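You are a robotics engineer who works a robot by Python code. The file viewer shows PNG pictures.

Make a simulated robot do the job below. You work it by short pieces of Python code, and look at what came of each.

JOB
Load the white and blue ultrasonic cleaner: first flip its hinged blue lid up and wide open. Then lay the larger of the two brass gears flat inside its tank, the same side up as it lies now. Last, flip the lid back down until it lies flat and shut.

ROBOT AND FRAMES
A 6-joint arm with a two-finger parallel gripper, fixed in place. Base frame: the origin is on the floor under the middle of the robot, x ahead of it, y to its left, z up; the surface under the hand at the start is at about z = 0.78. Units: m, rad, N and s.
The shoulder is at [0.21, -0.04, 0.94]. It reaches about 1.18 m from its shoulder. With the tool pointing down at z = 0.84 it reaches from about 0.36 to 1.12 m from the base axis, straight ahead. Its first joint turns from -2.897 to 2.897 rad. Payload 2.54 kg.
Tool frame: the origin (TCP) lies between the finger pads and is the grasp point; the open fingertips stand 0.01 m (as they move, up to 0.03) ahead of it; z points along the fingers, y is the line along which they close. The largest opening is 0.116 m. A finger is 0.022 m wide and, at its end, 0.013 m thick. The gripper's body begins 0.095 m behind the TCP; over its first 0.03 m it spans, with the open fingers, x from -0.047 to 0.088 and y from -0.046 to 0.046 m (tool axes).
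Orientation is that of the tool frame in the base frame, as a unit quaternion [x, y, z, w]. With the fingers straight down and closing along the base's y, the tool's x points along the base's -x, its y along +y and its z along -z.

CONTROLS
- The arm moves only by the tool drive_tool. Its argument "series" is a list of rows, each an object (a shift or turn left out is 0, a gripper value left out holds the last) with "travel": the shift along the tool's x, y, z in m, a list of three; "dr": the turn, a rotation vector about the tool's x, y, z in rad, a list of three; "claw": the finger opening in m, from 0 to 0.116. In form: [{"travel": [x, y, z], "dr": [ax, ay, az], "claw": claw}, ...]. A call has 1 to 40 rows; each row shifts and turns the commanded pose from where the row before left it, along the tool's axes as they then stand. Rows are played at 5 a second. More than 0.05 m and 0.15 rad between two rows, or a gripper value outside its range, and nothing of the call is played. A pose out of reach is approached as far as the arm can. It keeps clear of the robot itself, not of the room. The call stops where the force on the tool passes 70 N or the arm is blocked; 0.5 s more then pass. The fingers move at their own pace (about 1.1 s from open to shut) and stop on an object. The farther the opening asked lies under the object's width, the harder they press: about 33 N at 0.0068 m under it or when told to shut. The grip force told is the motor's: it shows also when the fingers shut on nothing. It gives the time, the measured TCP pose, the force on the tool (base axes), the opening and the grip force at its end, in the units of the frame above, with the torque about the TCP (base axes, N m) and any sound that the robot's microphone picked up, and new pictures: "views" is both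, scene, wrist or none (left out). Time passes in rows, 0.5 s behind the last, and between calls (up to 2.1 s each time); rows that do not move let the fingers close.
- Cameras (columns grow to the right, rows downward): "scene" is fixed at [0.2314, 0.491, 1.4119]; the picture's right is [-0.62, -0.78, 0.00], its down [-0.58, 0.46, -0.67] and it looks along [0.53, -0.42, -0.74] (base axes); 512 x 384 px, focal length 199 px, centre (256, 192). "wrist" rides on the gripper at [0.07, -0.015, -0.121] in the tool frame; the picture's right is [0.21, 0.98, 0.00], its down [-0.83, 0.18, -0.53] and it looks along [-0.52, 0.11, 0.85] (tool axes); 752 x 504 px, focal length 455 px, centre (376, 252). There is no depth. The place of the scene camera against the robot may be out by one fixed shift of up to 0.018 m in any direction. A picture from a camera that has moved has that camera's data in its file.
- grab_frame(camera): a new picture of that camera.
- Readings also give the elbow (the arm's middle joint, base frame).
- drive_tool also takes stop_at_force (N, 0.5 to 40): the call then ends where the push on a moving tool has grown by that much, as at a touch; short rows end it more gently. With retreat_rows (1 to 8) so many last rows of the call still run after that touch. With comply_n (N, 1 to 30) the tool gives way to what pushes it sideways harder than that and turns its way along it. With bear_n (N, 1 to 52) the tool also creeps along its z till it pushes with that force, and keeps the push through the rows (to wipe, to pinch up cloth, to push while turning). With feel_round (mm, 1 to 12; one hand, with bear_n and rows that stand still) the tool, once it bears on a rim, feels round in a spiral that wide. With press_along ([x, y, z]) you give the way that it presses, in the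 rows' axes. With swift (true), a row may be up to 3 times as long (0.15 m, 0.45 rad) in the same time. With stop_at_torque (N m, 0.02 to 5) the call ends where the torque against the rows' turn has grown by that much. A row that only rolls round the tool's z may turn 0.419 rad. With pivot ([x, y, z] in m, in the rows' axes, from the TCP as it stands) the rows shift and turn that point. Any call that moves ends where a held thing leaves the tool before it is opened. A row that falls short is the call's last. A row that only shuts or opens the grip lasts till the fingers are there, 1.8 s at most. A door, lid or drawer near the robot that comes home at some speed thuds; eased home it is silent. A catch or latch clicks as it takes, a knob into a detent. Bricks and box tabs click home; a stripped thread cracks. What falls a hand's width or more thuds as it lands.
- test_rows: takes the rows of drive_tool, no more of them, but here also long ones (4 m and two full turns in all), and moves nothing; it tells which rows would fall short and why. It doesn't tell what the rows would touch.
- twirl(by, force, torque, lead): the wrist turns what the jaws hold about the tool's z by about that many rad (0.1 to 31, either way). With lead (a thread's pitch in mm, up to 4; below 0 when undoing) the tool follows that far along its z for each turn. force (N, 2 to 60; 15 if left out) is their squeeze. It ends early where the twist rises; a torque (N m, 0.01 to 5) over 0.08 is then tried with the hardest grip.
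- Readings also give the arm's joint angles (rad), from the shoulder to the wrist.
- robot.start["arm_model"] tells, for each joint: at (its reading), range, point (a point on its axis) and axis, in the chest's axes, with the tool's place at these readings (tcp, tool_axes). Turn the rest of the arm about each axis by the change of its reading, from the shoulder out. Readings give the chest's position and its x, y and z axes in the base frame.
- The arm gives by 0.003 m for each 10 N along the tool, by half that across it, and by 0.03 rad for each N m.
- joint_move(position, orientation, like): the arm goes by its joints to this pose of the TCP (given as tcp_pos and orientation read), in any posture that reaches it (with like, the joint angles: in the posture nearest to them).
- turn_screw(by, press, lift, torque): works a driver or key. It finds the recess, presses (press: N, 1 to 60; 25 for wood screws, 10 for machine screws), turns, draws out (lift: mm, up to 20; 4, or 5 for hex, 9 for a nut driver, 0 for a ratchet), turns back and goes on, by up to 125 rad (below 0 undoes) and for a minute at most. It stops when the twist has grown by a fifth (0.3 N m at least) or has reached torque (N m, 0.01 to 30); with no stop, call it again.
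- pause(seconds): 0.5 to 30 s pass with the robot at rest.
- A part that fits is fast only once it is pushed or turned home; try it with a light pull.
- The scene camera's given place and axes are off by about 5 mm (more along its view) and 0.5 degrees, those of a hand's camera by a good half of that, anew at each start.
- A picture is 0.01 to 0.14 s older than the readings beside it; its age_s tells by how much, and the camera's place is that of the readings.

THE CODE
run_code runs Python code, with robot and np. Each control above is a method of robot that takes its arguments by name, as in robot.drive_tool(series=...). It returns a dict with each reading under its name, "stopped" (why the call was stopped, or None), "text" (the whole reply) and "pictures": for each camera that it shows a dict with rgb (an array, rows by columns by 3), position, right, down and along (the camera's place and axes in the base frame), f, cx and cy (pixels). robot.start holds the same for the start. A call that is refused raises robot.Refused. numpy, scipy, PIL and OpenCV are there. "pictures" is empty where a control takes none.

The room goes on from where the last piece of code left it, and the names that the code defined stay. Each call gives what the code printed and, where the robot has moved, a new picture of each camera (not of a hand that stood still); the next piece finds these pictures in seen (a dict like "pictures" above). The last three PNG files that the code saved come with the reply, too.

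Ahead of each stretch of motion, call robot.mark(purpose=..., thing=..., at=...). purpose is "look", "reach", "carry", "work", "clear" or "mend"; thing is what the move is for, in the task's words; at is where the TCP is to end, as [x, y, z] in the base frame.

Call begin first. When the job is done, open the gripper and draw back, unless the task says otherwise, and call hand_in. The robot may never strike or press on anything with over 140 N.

Request:
begin()

```text
The code runs in /workdir/runs/start0.
time: 0.0
tcp_pos: [0.4354, 0.2993, 1.1558]
orientation: [-0.001, 1.0, 0.0, 0.001]
contact_force: [0.4, 0.2, 0.9]
ft_torque: [0.02, 0.0, 0.02]
gripper_width: 0.1163
gripper_force: 0.1
joint angles: [-0.983, -0.199, 0.0, 1.508, 0.0, 1.569, 0.981]
elbow: [0.1626, -0.1137, 1.3765]
chest position: [0.2109, -0.0004, 0.9396]
chest axes: [[1.0, 0.0004, -0.0005], [-0.0004, 1.0, -0.0003], [0.0005, 0.0003, 1.0]]
at 0 s; pictures: scene, wrist
```

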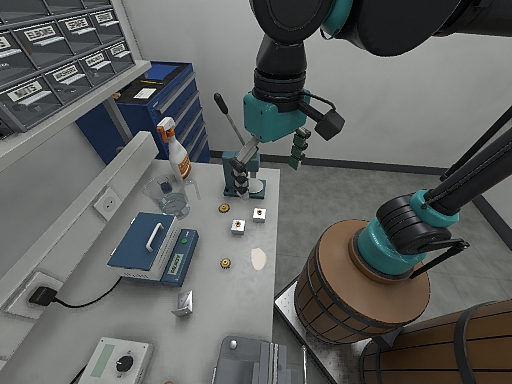

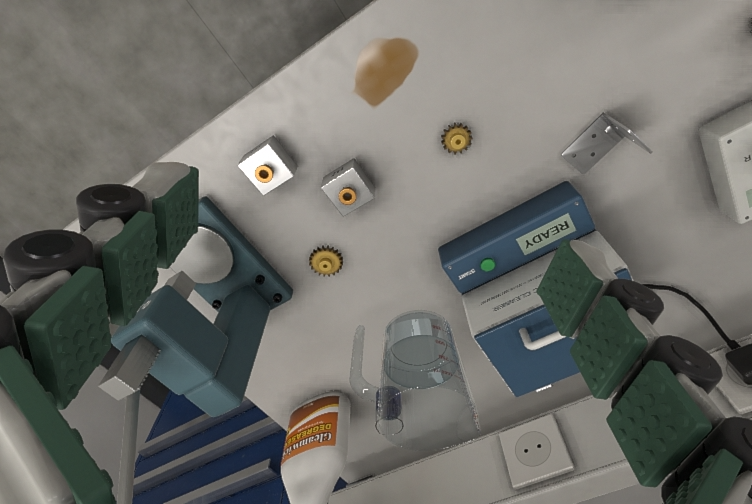

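```python
from PIL import Image
import json
s=robot.start
print(s.keys())
for k,v in s.items():
    if k!='pictures': print(k,v)
for c,p in s['pictures'].items():
    print(c,{k:(v if k!='rgb' else v.shape) for k,v in p.items()})
def save(p,name,box=None,k=3):
    im=Image.fromarray(np.asarray(p['rgb']).astype(np.uint8))
    if box: im=im.crop(box)
    im=im.resize((int(im.width*k),int(im.height*k)),Image.LANCZOS)
    im.save(name)
save(s['pictures']['scene'],'a.png',(90,150,290,340),6)
save(s['pictures']['wrist'],'b.png',(400,150,700,450),4)
save(s['pictures']['wrist'],'c.png',(220,100,500,300),4)
```

```text
dict_keys(['stopped', 'text', 'time', 'tcp_pos', 'orientation', 'contact_force', 'ft_torque', 'gripper_width', 'gripper_force', 'joint angles', 'elbow', 'chest position', 'chest axes', 'pictures', 'arm_model'])
stopped None
text time: 0.0
tcp_pos: [0.4354, 0.2993, 1.1558]
orientation: [-0.001, 1.0, 0.0, 0.001]
contact_force: [0.4, 0.2, 0.9]
ft_torque: [0.02, 0.0, 0.02]
gripper_width: 0.1163
gripper_force: 0.1
joint angles: [-0.983, -0.199, 0.0, 1.508, 0.0, 1.569, 0.981]
elbow: [0.1626, -0.1137, 1.3765]
chest position: [0.2109, -0.0004, 0.9396]
chest axes: [[1.0, 0.0004, -0.0005], [-0.0004, 1.0, -0.0003], [0.0005, 0.0003, 1.0]]
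time 0.0
tcp_pos [0.4354, 0.2993, 1.1558]
orientation [-0.001, 1.0, 0.0, 0.001]
contact_force [0.4, 0.2, 0.9]
ft_torque [0.02, 0.0, 0.02]
gripper_width 0.1163
gripper_force 0.1
joint angles [-0.983, -0.199, 0.0, 1.508, 0.0, 1.569, 0.981]
elbow [0.1626, -0.1137, 1.3765]
chest position [0.2109, -0.0004, 0.9396]
chest axes [[1.0, 0.0004, -0.0005], [-0.0004, 1.0, -0.0003], [0.0005, 0.0003, 1.0]]
arm_model {'at': [-0.98245, -0.19862, 0.0, 1.50796, 0.00087, 1.56975, 0.98122], 'range': [[-2.86234, 2.86234], [-0.90757, 1.46608], [0.0, 0.0], [0.48869, 2.9147], [-2.86234, 2.86234], [-2.00713, 2.00713], [-3.00197, 3.00197]], 'point': [[-0.0004, -0.0402, -0.1592], [-0.0005, -0.0403, 0.0008], [-0.0152, -0.0623, 0.1317], [-0.0495, -0.1135, 0.4372], [0.1692, 0.2143, 0.4622], [0.2247, 0.2974, 0.4623], [0.2247, 0.2975, 0.3973]], 'axis': [[0.0005, 0.0003, -1.0], [0.0, 0.0, 0.0], [0.0, 0.0, 0.0], [0.0, 0.0, 0.0], [0.555, 0.8319, 0.0005], [-0.8318, 0.555, 0.0006], [0.0004, 0.0016, -1.0]], 'slides': [False, False, False, False, False, False, False], 'tcp': [0.2248, 0.2978, 0.2173], 'tool_axes': [[-1.0, -0.0012, -0.0004], [-0.0012, 1.0, 0.0016], [0.0004, 0.0016, -1.0]]}
scene {'position': array([0.2314, 0.491 , 1.4119]), 'right': array([-0.621 , -0.7838,  0.    ]), 'down': array([-0.5805,  0.4599, -0.6719]), 'along': array([ 0.5267, -0.4172, -0.7406]), 'f': 198.8, 'cx': 256.0, 'cy': 192.0, 'age_s': 0.076, 'rgb': (384, 512, 3)}
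wrist {'position': array([0.3648, 0.282 , 1.2765]), 'right': array([-0.2169,  0.9762,  0.0013]), 'down': array([0.8252, 0.1826, 0.5344]), 'along': array([ 0.5214,  0.117 , -0.8452]), 'f': 454.6, 'cx': 376.0, 'cy': 252.0, 'age_s': 0.029, 'rgb': (504, 752, 3)}
at 0 s; pictures: a.png, b.png, c.png
```

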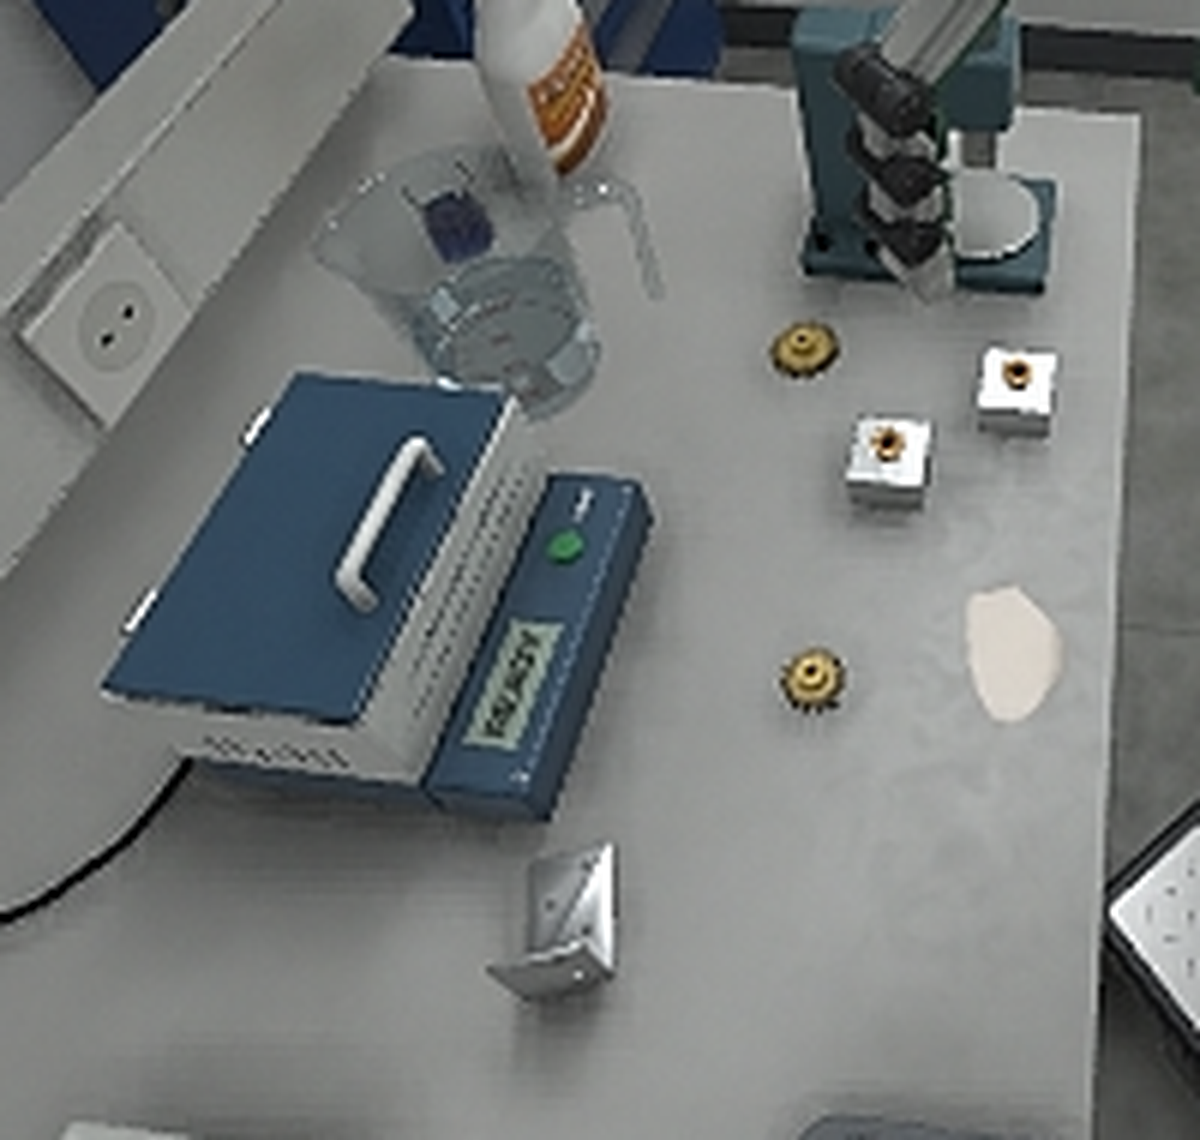

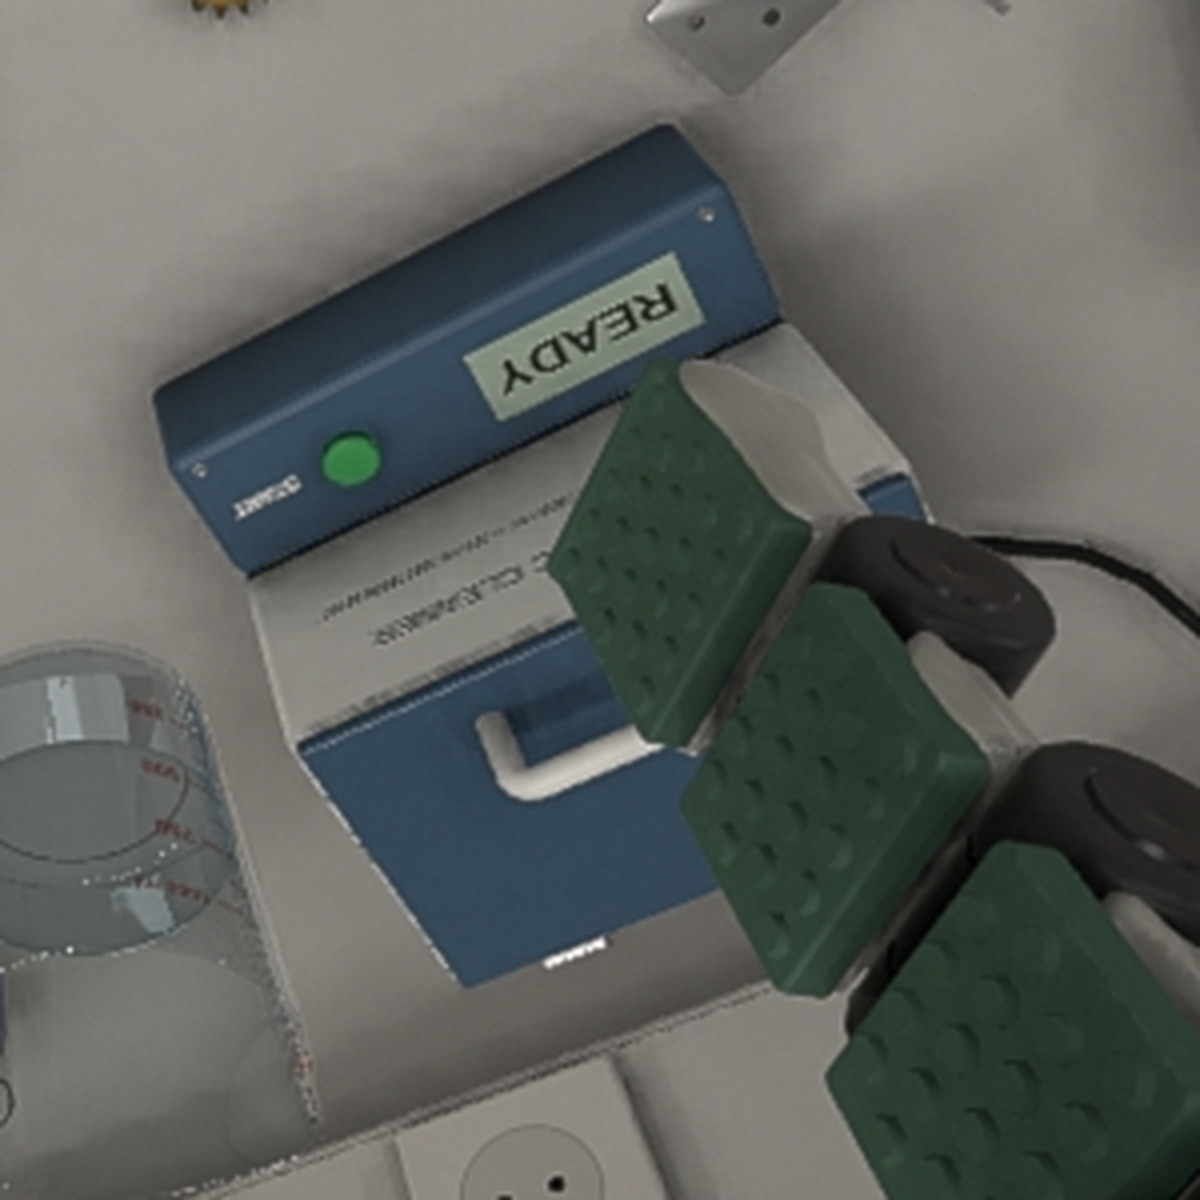

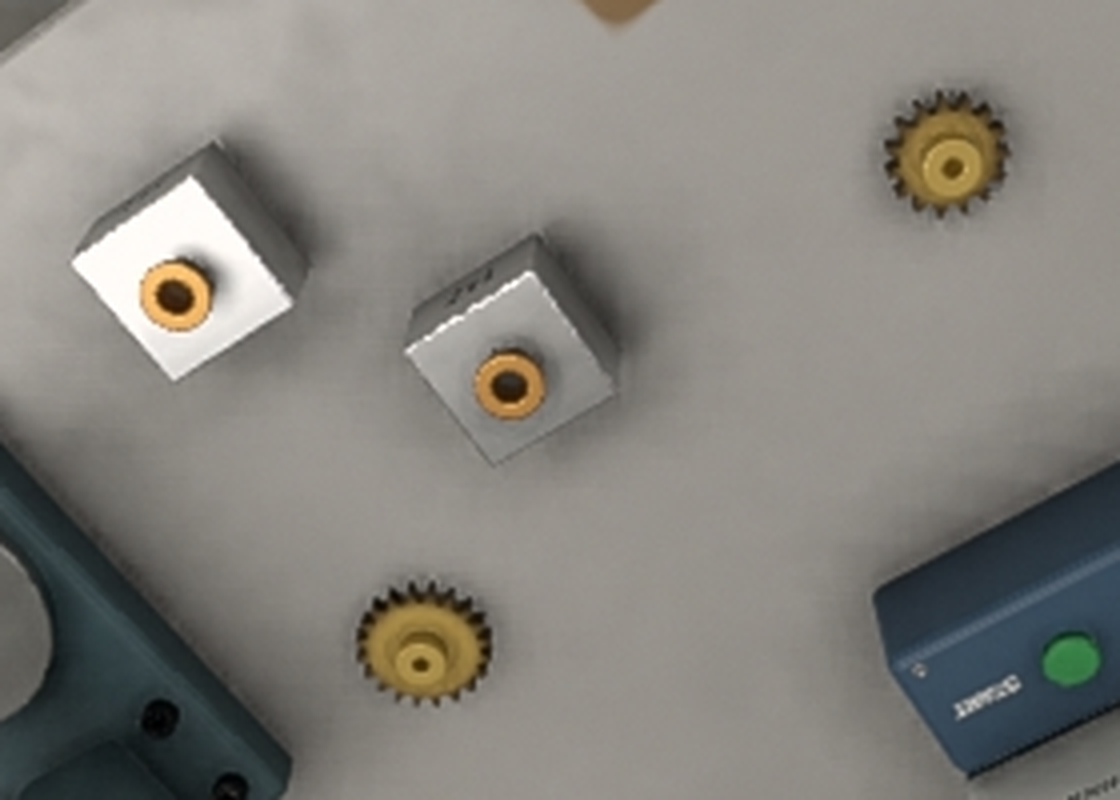

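```python
np.set_printoptions(precision=4,suppress=True)
S0=s['pictures']['scene'];W0=s['pictures']['wrist']
def ray(p,u,v):
    d=np.array(p['along'])+np.array(p['right'])*(u-p['cx'])/p['f']+np.array(p['down'])*(v-p['cy'])/p['f']
    return np.array(p['position']),d/np.linalg.norm(d)
def onz(p,u,v,z):
    o,d=ray(p,u,v);return o+d*(z-o[2])/d[2]
def tri(*obs):
    A=np.zeros((3,3));b=np.zeros(3);R=[]
    for p,u,v in obs:
        o,d=ray(p,u,v);M=np.eye(3)-np.outer(d,d);A+=M;b+=M@o;R.append((o,M))
    x=np.linalg.solve(A,b)
    return x,[round(float(np.linalg.norm(M@(x-o))),4) for o,M in R]
def proj(p,X):
    d=np.array(X)-np.array(p['position']);z=d@np.array(p['along'])
    return np.array([p['cx']+p['f']*(d@np.array(p['right']))/z,p['cy']+p['f']*(d@np.array(p['down']))/z])
sa=lambda x,y:(S0,90+x/6,150+y/6)
wb=lambda x,y:(W0,400+x/4,150+y/4)
wc=lambda x,y:(W0,220+x/4,100+y/4)
pts={'gearA top':(sa(802,341),wc(421,664)),'gearB top':(sa(812,670),wc(953,167)),
'bush1':(sa(1017,372),wc(175,296)),'bush2':(sa(888,442),wc(509,386)),
'button':(sa(565,547),wb(351,460)),
'lid FR':(sa(508,391),wb(300,748)),'lid BR':(sa(297,373),wb(467,988)),'lid FL':(sa(355,722),wb(905,476)),
'handle R corner':(sa(415,446),wb(520,785)),'handle R foot':(sa(436,468),wb(490,722)),
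'hinge R':(sa(257,427),wb(576,953)),
'panel scr R':(sa(626,489),wb(199,470)),'panel scr L':(sa(520,776),wb(707,214)),
'panel bot L':(sa(549,820),wb(668,124)),
'socket':((S0,90+118/6,150+326/6),(W0,534,447))}
for k,v in pts.items(): print(k,*tri(*v))
save(S0,'a.png',None,2.5)
save(W0,'b.png',None,2)
```

```text
gearA top [0.6963 0.2896 0.7889] [0.0036, 0.0036]
gearB top [0.5027 0.4056 0.7881] [0.0034, 0.0034]
bush1 [0.5783 0.2031 0.8062] [0.0038, 0.0038]
bush2 [0.583  0.2979 0.8111] [0.0036, 0.0036]
button [0.6292 0.4783 0.824 ] [0.0033, 0.0033]
lid FR [0.6783 0.4643 0.9017] [0.002, 0.002]
lid BR [0.7614 0.5473 0.9002] [0.0026, 0.0026]
lid FL [0.562  0.5876 0.8928] [0.0038, 0.0038]
handle R corner [0.6579 0.5138 0.9238] [0.0034, 0.0034]
handle R foot [0.657  0.5114 0.9018] [0.0028, 0.0028]
hinge R [0.7407 0.5743 0.8988] [0.0029, 0.0029]
panel scr R [0.6431 0.4355 0.8224] [0.0036, 0.0036]
panel scr L [0.5319 0.5477 0.8204] [0.0035, 0.0035]
panel bot L [0.524  0.5491 0.7765] [0.0031, 0.0031]
socket [0.8646 0.6166 0.8906] [0.001, 0.001]
at 0 s; pictures: a.png, b.png
```

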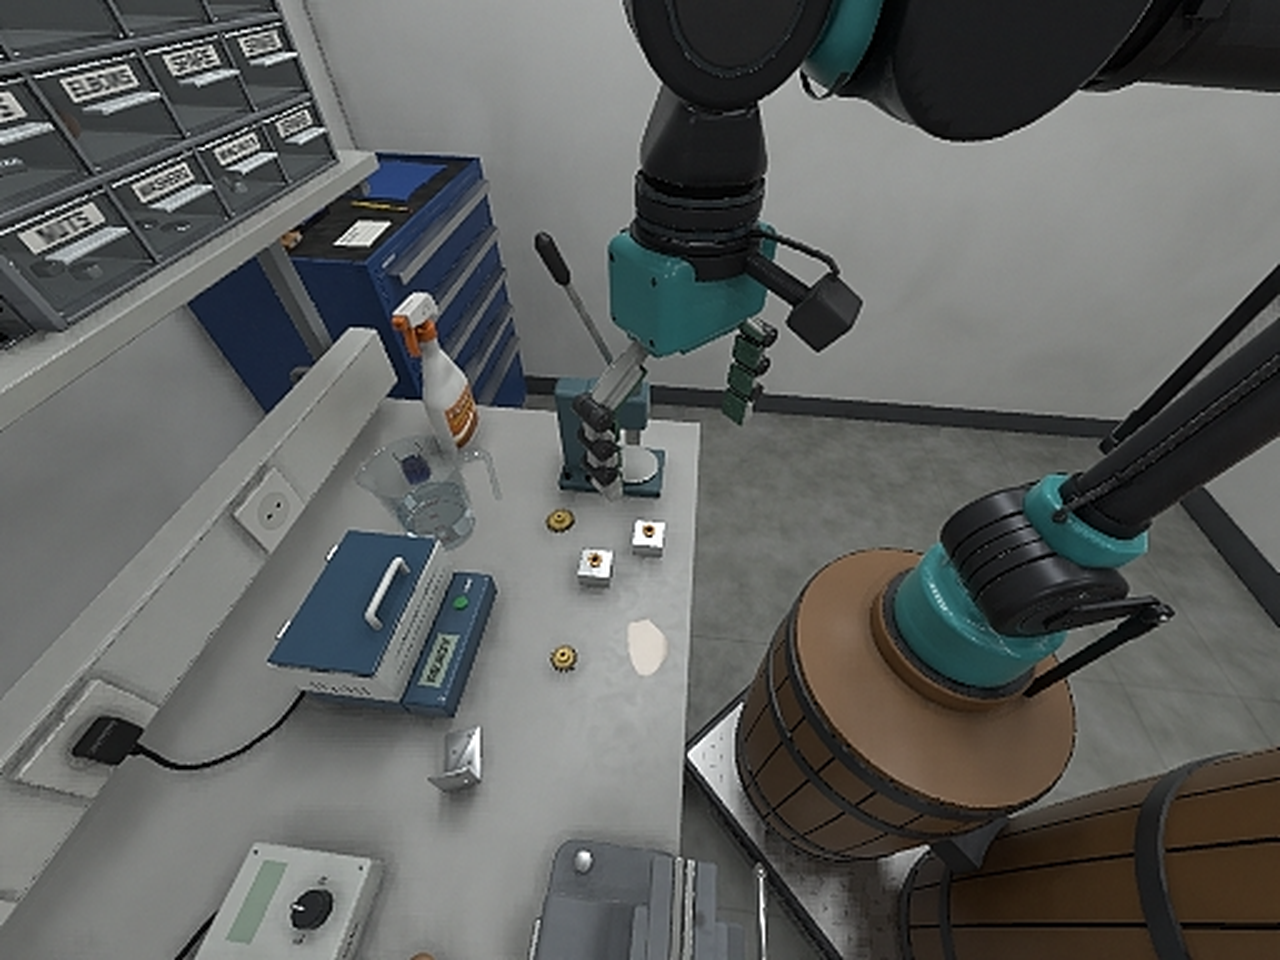

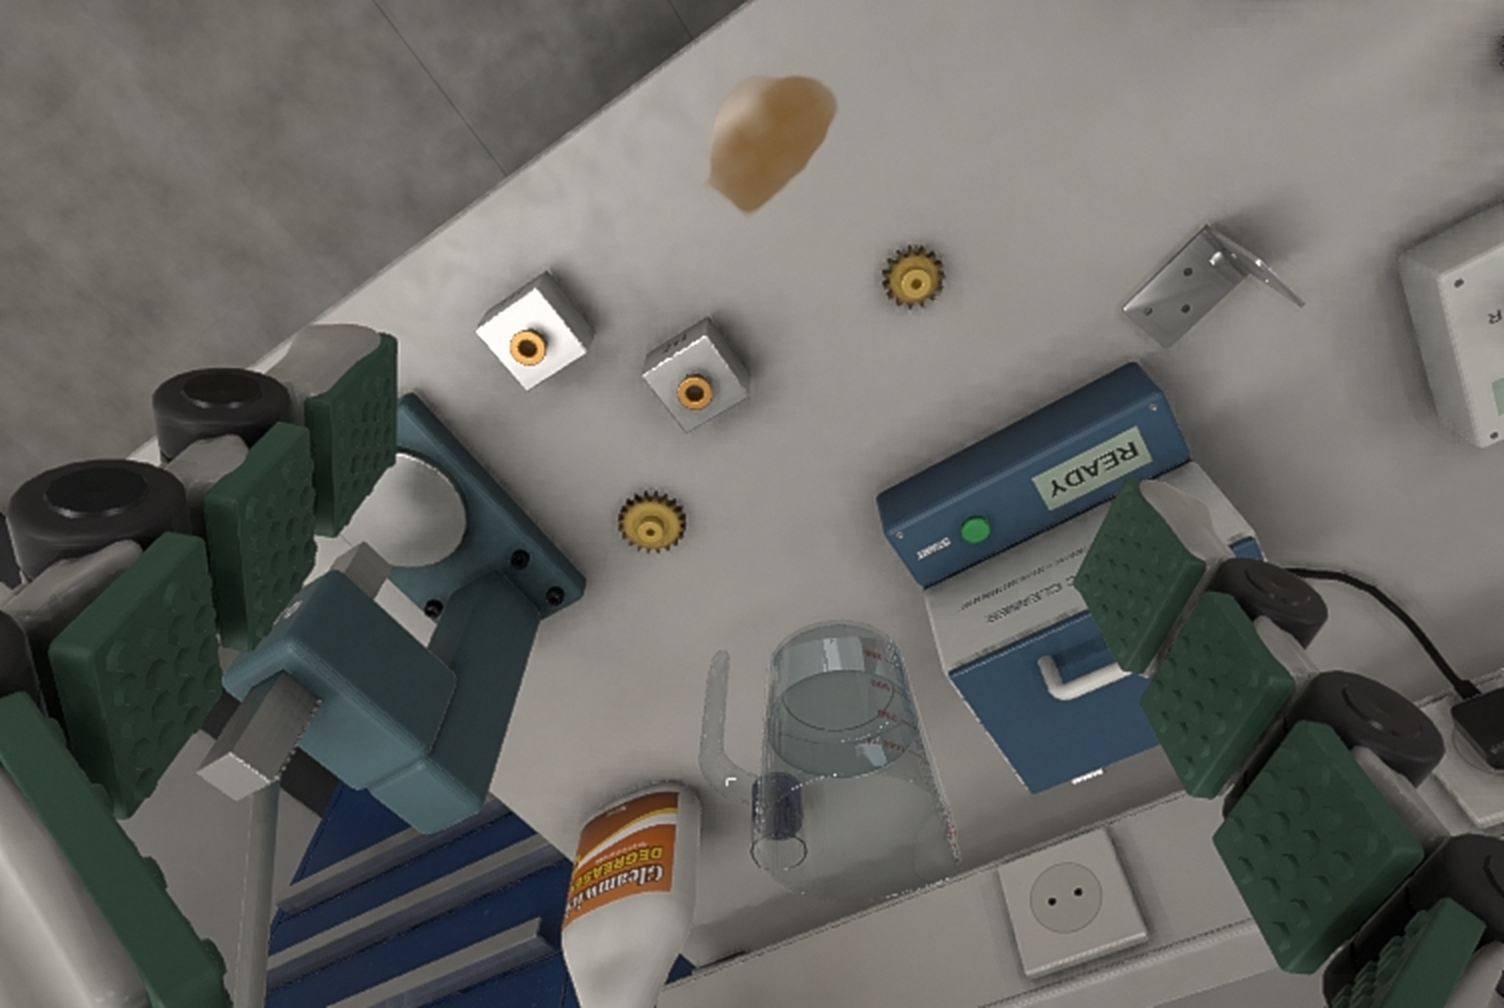

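```python
from scipy.optimize import least_squares
s2=lambda x,y:(S0,x/2.5,y/2.5)
w2=lambda x,y:(W0,x/2,y/2)
zt=0.777
A=onz(*s2(699,423),zt);B=onz(*s2(681,840),zt);C=onz(*s2(385,399),zt)
print('bench',A,B,C)
print('wrist edge',onz(*w2(750,0),zt),onz(*w2(320,315),zt))
e=(B-A);e/=np.linalg.norm(e);n=np.array([e[1],-e[0],0]);print(e,n)
def bn(X): return np.array([(X-A)@e,(X-A)@n,X[2]])
print('C',bn(C),'socket',bn(np.array([0.8646,0.6166,0.8906])))
for k in ['lid FR','lid BR','lid FL','hinge R','gearA top']: print(k,bn(tri(*pts[k])[0]))
for z in [1.1,1.15,1.2,1.25,1.3]:
    print(z,'shelf top front end',bn(onz(*s2(375,153),z)),'near',bn(onz(*s2(0,383),z)))
for z in [0.9,0.93,0.96]:
    print('duct top',z,bn(onz(*s2(376,329),z)),bn(onz(*s2(349,327),z)))
print('press corner',tri(s2(560,486),w2(585,585)))
print('press bolt',tri(s2(567,479),w2(555,596)))
print('jug handle tip',tri(s2(499,497),w2(722,655)))
print('jug handle top',tri(s2(481,454),w2(728,780)))
print('gear dia A',np.linalg.norm(onz(*wc(356,642),0.785)-onz(*wc(494,642),0.785)),'B',np.linalg.norm(onz(*wc(884,152),0.785)-onz(*wc(1012,152),0.785)))
print(onz(*s2(272,663),0.899),onz(*sa(104,690),0.899),onz(*sa(355,720),0.899),onz(*sa(508,391),0.899),onz(*sa(297,373),0.899))
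print('handle',onz(*sa(415,446),0.924),onz(*sa(346,575),0.924),onz(*sa(436,468),0.899),onz(*sa(367,603),0.899))
save(S0,'a.png',(0,0,200,200),5)
save(S0,'b.png',(220,60,360,210),7)
```

```text
bench [ 0.7285 -0.0477  0.777 ] [0.2598 0.4141 0.777 ] [1.177  0.4005 0.777 ]
wrist edge [0.393 0.288 0.777] [0.6012 0.0811 0.777 ]
[-0.7124  0.7018  0.    ] [0.7018 0.7124 0.    ]
C [-0.005  0.634  0.777] socket [0.3693 0.5687 0.8906]
lid FR [0.3951 0.3295 0.9017]
lid BR [0.3941 0.4469 0.9002]
lid FL [0.5644 0.3357 0.8928]
hinge R [0.4279 0.4516 0.8988]
gearA top [0.2596 0.2176 0.7889]
1.1 shelf top front end [-0.4119  0.7192  1.1   ] near [0.3878 0.7351 1.1   ]
1.15 shelf top front end [-0.2285  0.6095  1.15  ] near [0.443  0.6228 1.15  ]
1.2 shelf top front end [-0.0451  0.4998  1.2   ] near [0.4982 0.5106 1.2   ]
1.25 shelf top front end [0.1383 0.3901 1.25  ] near [0.5534 0.3983 1.25  ]
1.3 shelf top front end [0.3217 0.2804 1.3   ] near [0.6086 0.2861 1.3   ]
duct top 0.9 [-0.0641  0.631   0.9   ] [-0.0653  0.6862  0.9   ]
duct top 0.93 [-0.0174  0.5961  0.93  ] [-0.0186  0.648   0.93  ]
duct top 0.96 [0.0293 0.5611 0.96  ] [0.0281 0.6098 0.96  ]
press corner (array([0.7482, 0.2539, 0.791 ]), [0.0023, 0.0023])
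press bolt (array([0.7577, 0.2355, 0.7915]), [0.0051, 0.0051])
jug handle tip (array([0.7653, 0.3515, 0.8182]), [0.0021, 0.0021])
jug handle top (array([0.7614, 0.3577, 0.9227]), [0.0041, 0.0041])
gear dia A 0.0446451378967272 B 0.03534894778670607
[0.6326 0.6636 0.899 ] [0.6355 0.6665 0.899 ] [0.5545 0.5852 0.899 ] [0.678  0.4641 0.899 ] [0.7589 0.5473 0.899 ]
handle [0.6532 0.5136 0.924 ] [0.6058 0.5621 0.924 ] [0.6556 0.5113 0.899 ] [0.6049 0.5629 0.899 ]
at 0 s; pictures: a.png, b.png
```

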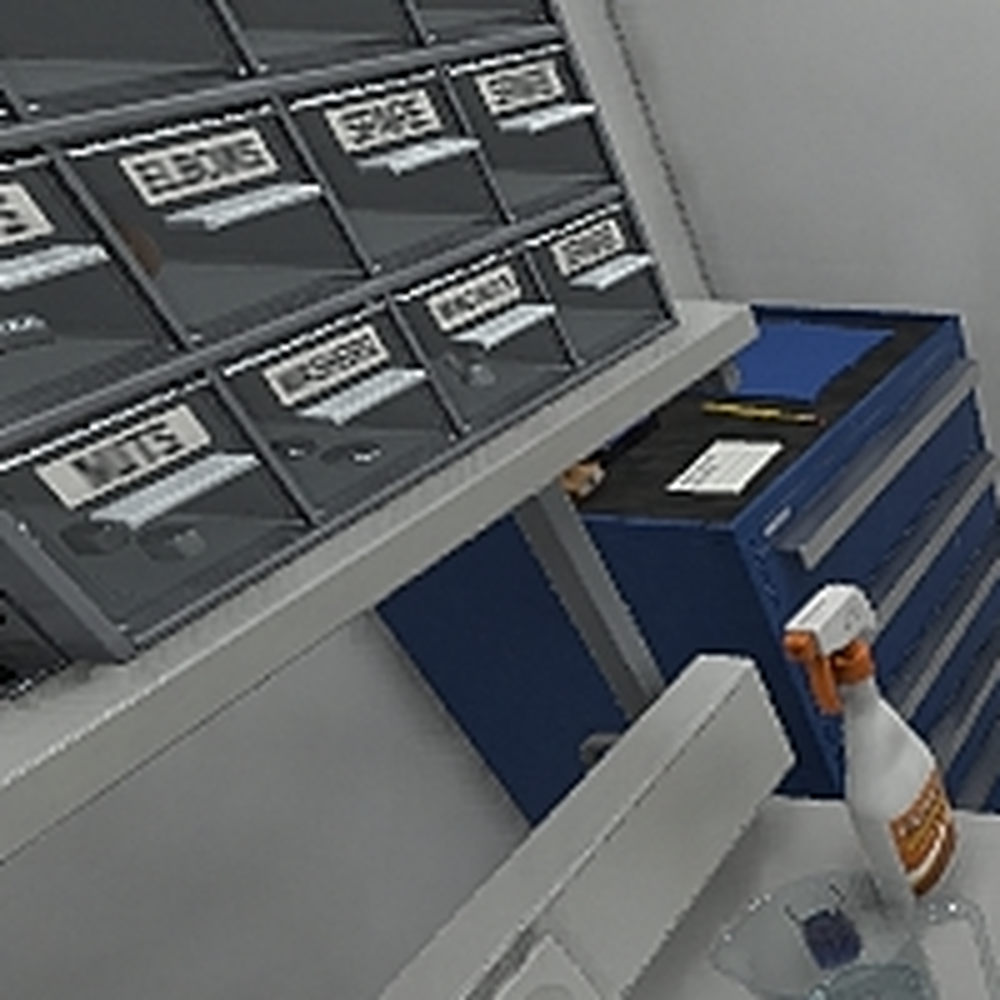

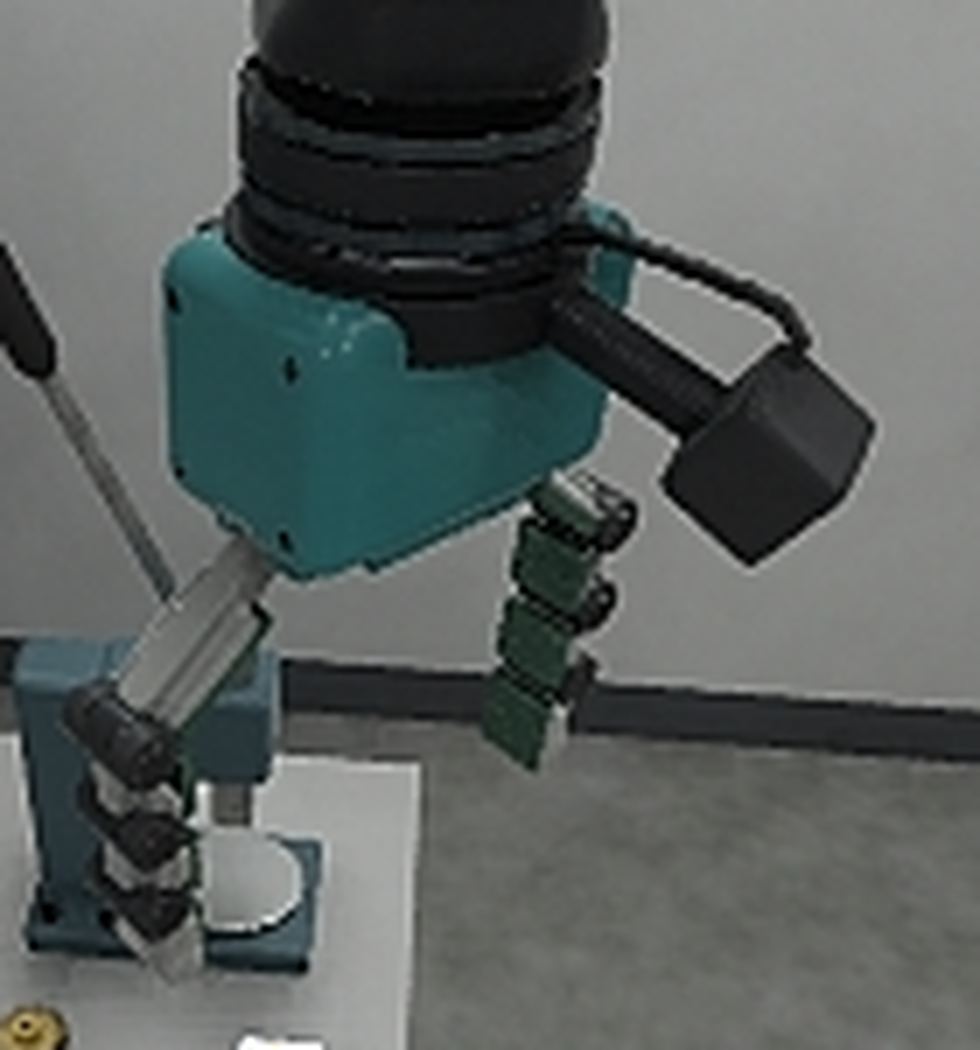

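```python
from scipy.spatial.transform import Rotation as Rot, Slerp
Z=np.array([0,0,1.])
e=np.array([-0.7124,0.7018,0]);e/=np.linalg.norm(e);n=np.array([e[1],-e[0],0]);A0=np.array([0.7285,-0.0477,0])
def bn(X): X=np.array(X);return np.array([(X-A0)@e,(X-A0)@n,X[2]])
def nb(a,b,z): return A0+a*e+b*n+z*Z
def ori(al,yaw=0):
    a=np.radians(al);zt=np.sin(a)*n-np.cos(a)*Z;xt=-np.cos(a)*n-np.sin(a)*Z
    return Rot.from_rotvec(Z*np.radians(yaw))*Rot.from_matrix(np.array([xt,np.cross(zt,xt),zt]).T)
cur={'p':np.array(s['tcp_pos']),'R':Rot.from_quat(s['orientation']),'w':0.116}
def rows_of(poses):
    p,R=cur['p'],cur['R'];rows=[]
    for q,Q,w in poses:
        r={'travel':[float(x) for x in R.inv().apply(q-p)],'dr':[float(x) for x in (R.inv()*Q).as_rotvec()]}
        if w is not None:r['claw']=float(w)
        rows.append(r);p,R=q,Q
    return rows
def ease(N):
    t=np.arange(1,N+1)/N;return 0.5*t+0.5*(0.5-0.5*np.cos(np.pi*t))
def line(q,Q,w=None,step=0.03,rs=0.1,frm=None,N=None):
    p,R,w0=frm or (cur['p'],cur['R'],cur['w'])
    rv=(R.inv()*Q).as_rotvec()
    N=N or max(1,int(np.ceil(max(np.linalg.norm(q-p)/step,np.linalg.norm(rv)/rs))))
    return [(p+(q-p)*t,R*Rot.from_rotvec(rv*t),w) for t in ease(N)]
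log=[]
def go(poses,views='both',**kw):
    r=robot.drive_tool(series=rows_of(poses),views=views,**kw);log.append(r)
    cur['p'],cur['R']=poses[-1][0],poses[-1][1]
    for x in poses:
        if x[2] is not None:cur['w']=x[2]
    m=np.array(r['tcp_pos']);M=Rot.from_quat(r['orientation'])
    print(r['text']);print('bench',bn(m),'err',bn(m)-bn(cur['p']),'rot err',(cur['R'].inv()*M).as_rotvec())
    if r['stopped']: cur['p'],cur['R']=m,M
    return r
P=line(nb(0.477,0.22,1.055),ori(55),0.100)
print(robot.test_rows(series=rows_of(P))['text'])
robot.mark(purpose='reach',thing="the cleaner's blue lid (its handle)",at=[float(x) for x in nb(0.48,0.345,0.93)])
r1=go(P)
W1=r1['pictures']['wrist'];S1=r1['pictures']['scene']
save(W1,'a.png',None,2)
```

```text
every row is in reach
time: 3.6
tcp_pos: [0.5414, 0.4435, 1.0543]
orientation: [-0.34, 0.819, 0.18, 0.425]
contact_force: [-0.1, -0.3, 1.2]
ft_torque: [0.0, -0.02, 0.0]
gripper_width: 0.1001
gripper_force: 0.0
joint angles: [-1.058, -0.133, 0.0, 2.056, -0.36, 0.66, 0.45]
elbow: [0.1803, -0.0929, 1.3812]
joints allow a turn about the tool's z of: [2.443, -3.316]
chest position: [0.2109, -0.0004, 0.9396]
chest axes: [[1.0, 0.0, -0.0005], [0.0, 1.0, -0.0004], [0.0005, 0.0004, 1.0]]
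bench [0.478  0.2186 1.0543] err [ 0.001  -0.0014 -0.0007] rot err [-0.001   0.0001  0.0064]
at 4 s; pictures: scene, wrist, a.png
```

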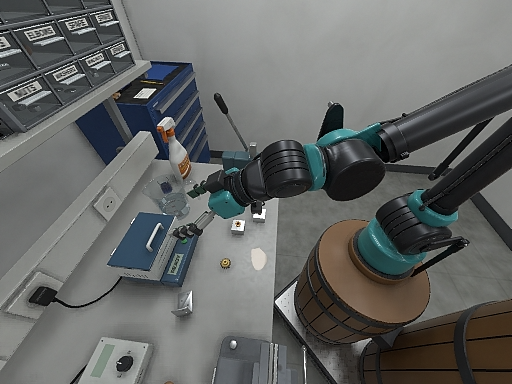

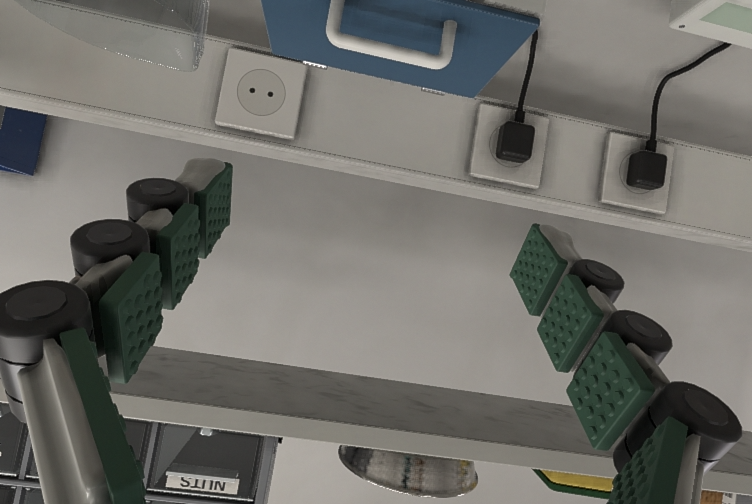

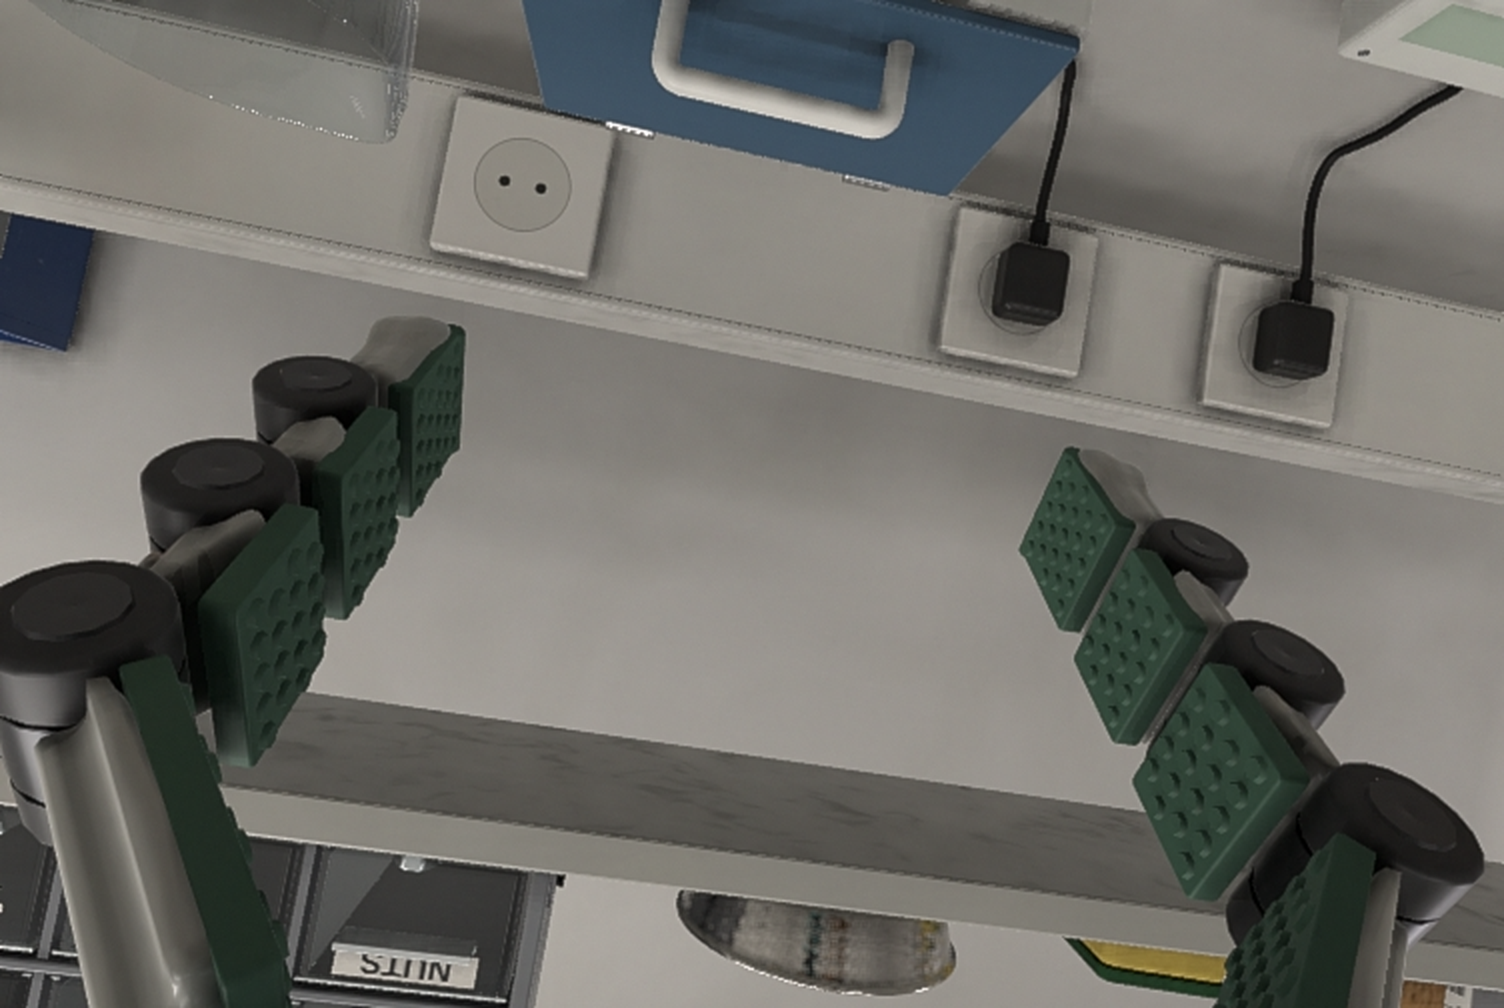

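```python
v2=lambda x,y:(W1,x/2,y/2)
def triline(*obs):
    # line parallel to e
    A=[];b=[]
    for p,u,v in obs:
        o,d=ray(p,u,v);o=bn(o);dn,dz=d@n,d[2]
        k=np.hypot(dn,dz);A.append([dz/k,-dn/k]);b.append((dz*o[1]-dn*o[2])/k)
    A=np.array(A);b=np.array(b);x=np.linalg.lstsq(A,b,rcond=None)[0];return x,A@x-b
s5=lambda x,y:(S0,x/5,y/5)
print('shelf lower front',triline(s5(0,860),s5(750,340),v2(300,787),v2(1200,905)))
print('shelf upper front',triline(s5(0,783),s5(750,310),v2(300,843),v2(1200,955)))
def T(name,*o):
    x,r=tri(*o);print(name,bn(x),r);return bn(x)
T('nuts label',s5(125,457),v2(405,968))
T('socket',(W0,534,447),v2(523,184))
T('socket',(W0,534,447),v2(523,184),(S0,90+118/6,150+326/6))
T('hinge R',wb(576,953),v2(630,129))
T('lid BR',wb(467,988),v2(545,107))
T('handle corner R',wb(520,785),v2(672,80))
T('hinge L',sa(140,610),v2(866,182))
T('lid BL',sa(104,690),v2(950,195))
T('lid FL',sa(355,718),v2(1079,46))
T('lid FL',wb(908,480),v2(1079,46))
T('handle corner L',sa(346,575),v2(888,120))
T('handle foot L',sa(367,603),v2(900,48))
print('bar',triline(wb(600,763),v2(780,103)),triline(wb(600,763),v2(780,103),sa(380,510)))
save(W1,'a.png',(250,0,560,110),5)
save(W1,'b.png',(490,200,752,504),4)
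save(W1,'c.png',(0,140,260,420),4)
```

```text
shelf lower front (array([0.4806, 1.1918]), array([-0.0003,  0.0003,  0.0011, -0.0011]))
shelf upper front (array([0.473 , 1.2116]), array([ 0.0012, -0.0012,  0.0011, -0.0011]))
nuts label [0.3951 0.4977 1.2669] [0.0029, 0.0029]
socket [0.3671 0.5685 0.8917] [0.0017, 0.0017]
socket [0.3676 0.5696 0.8903] [0.0011, 0.0026, 0.0021]
hinge R [0.4263 0.4529 0.9009] [0.0, 0.0]
lid BR [0.3922 0.4488 0.9015] [0.0004, 0.0004]
handle corner R [0.4446 0.347  0.9307] [0.0013, 0.0013]
hinge L [0.5292 0.4506 0.9004] [0.0024, 0.0024]
lid BL [0.5652 0.4455 0.8998] [0.0028, 0.0028]
lid FL [0.5652 0.3319 0.8979] [0.0023, 0.0023]
lid FL [0.5629 0.3344 0.8993] [0.0014, 0.0014]
handle corner L [0.5143 0.3489 0.9252] [0.0017, 0.0017]
handle foot L [0.515  0.3492 0.9008] [0.0025, 0.0025]
bar (array([0.3583, 0.9242]), array([-0., -0.])) (array([0.3442, 0.9331]), array([ 0.0031, -0.0015, -0.0017]))
at 4 s; pictures: a.png, b.png, c.png
```

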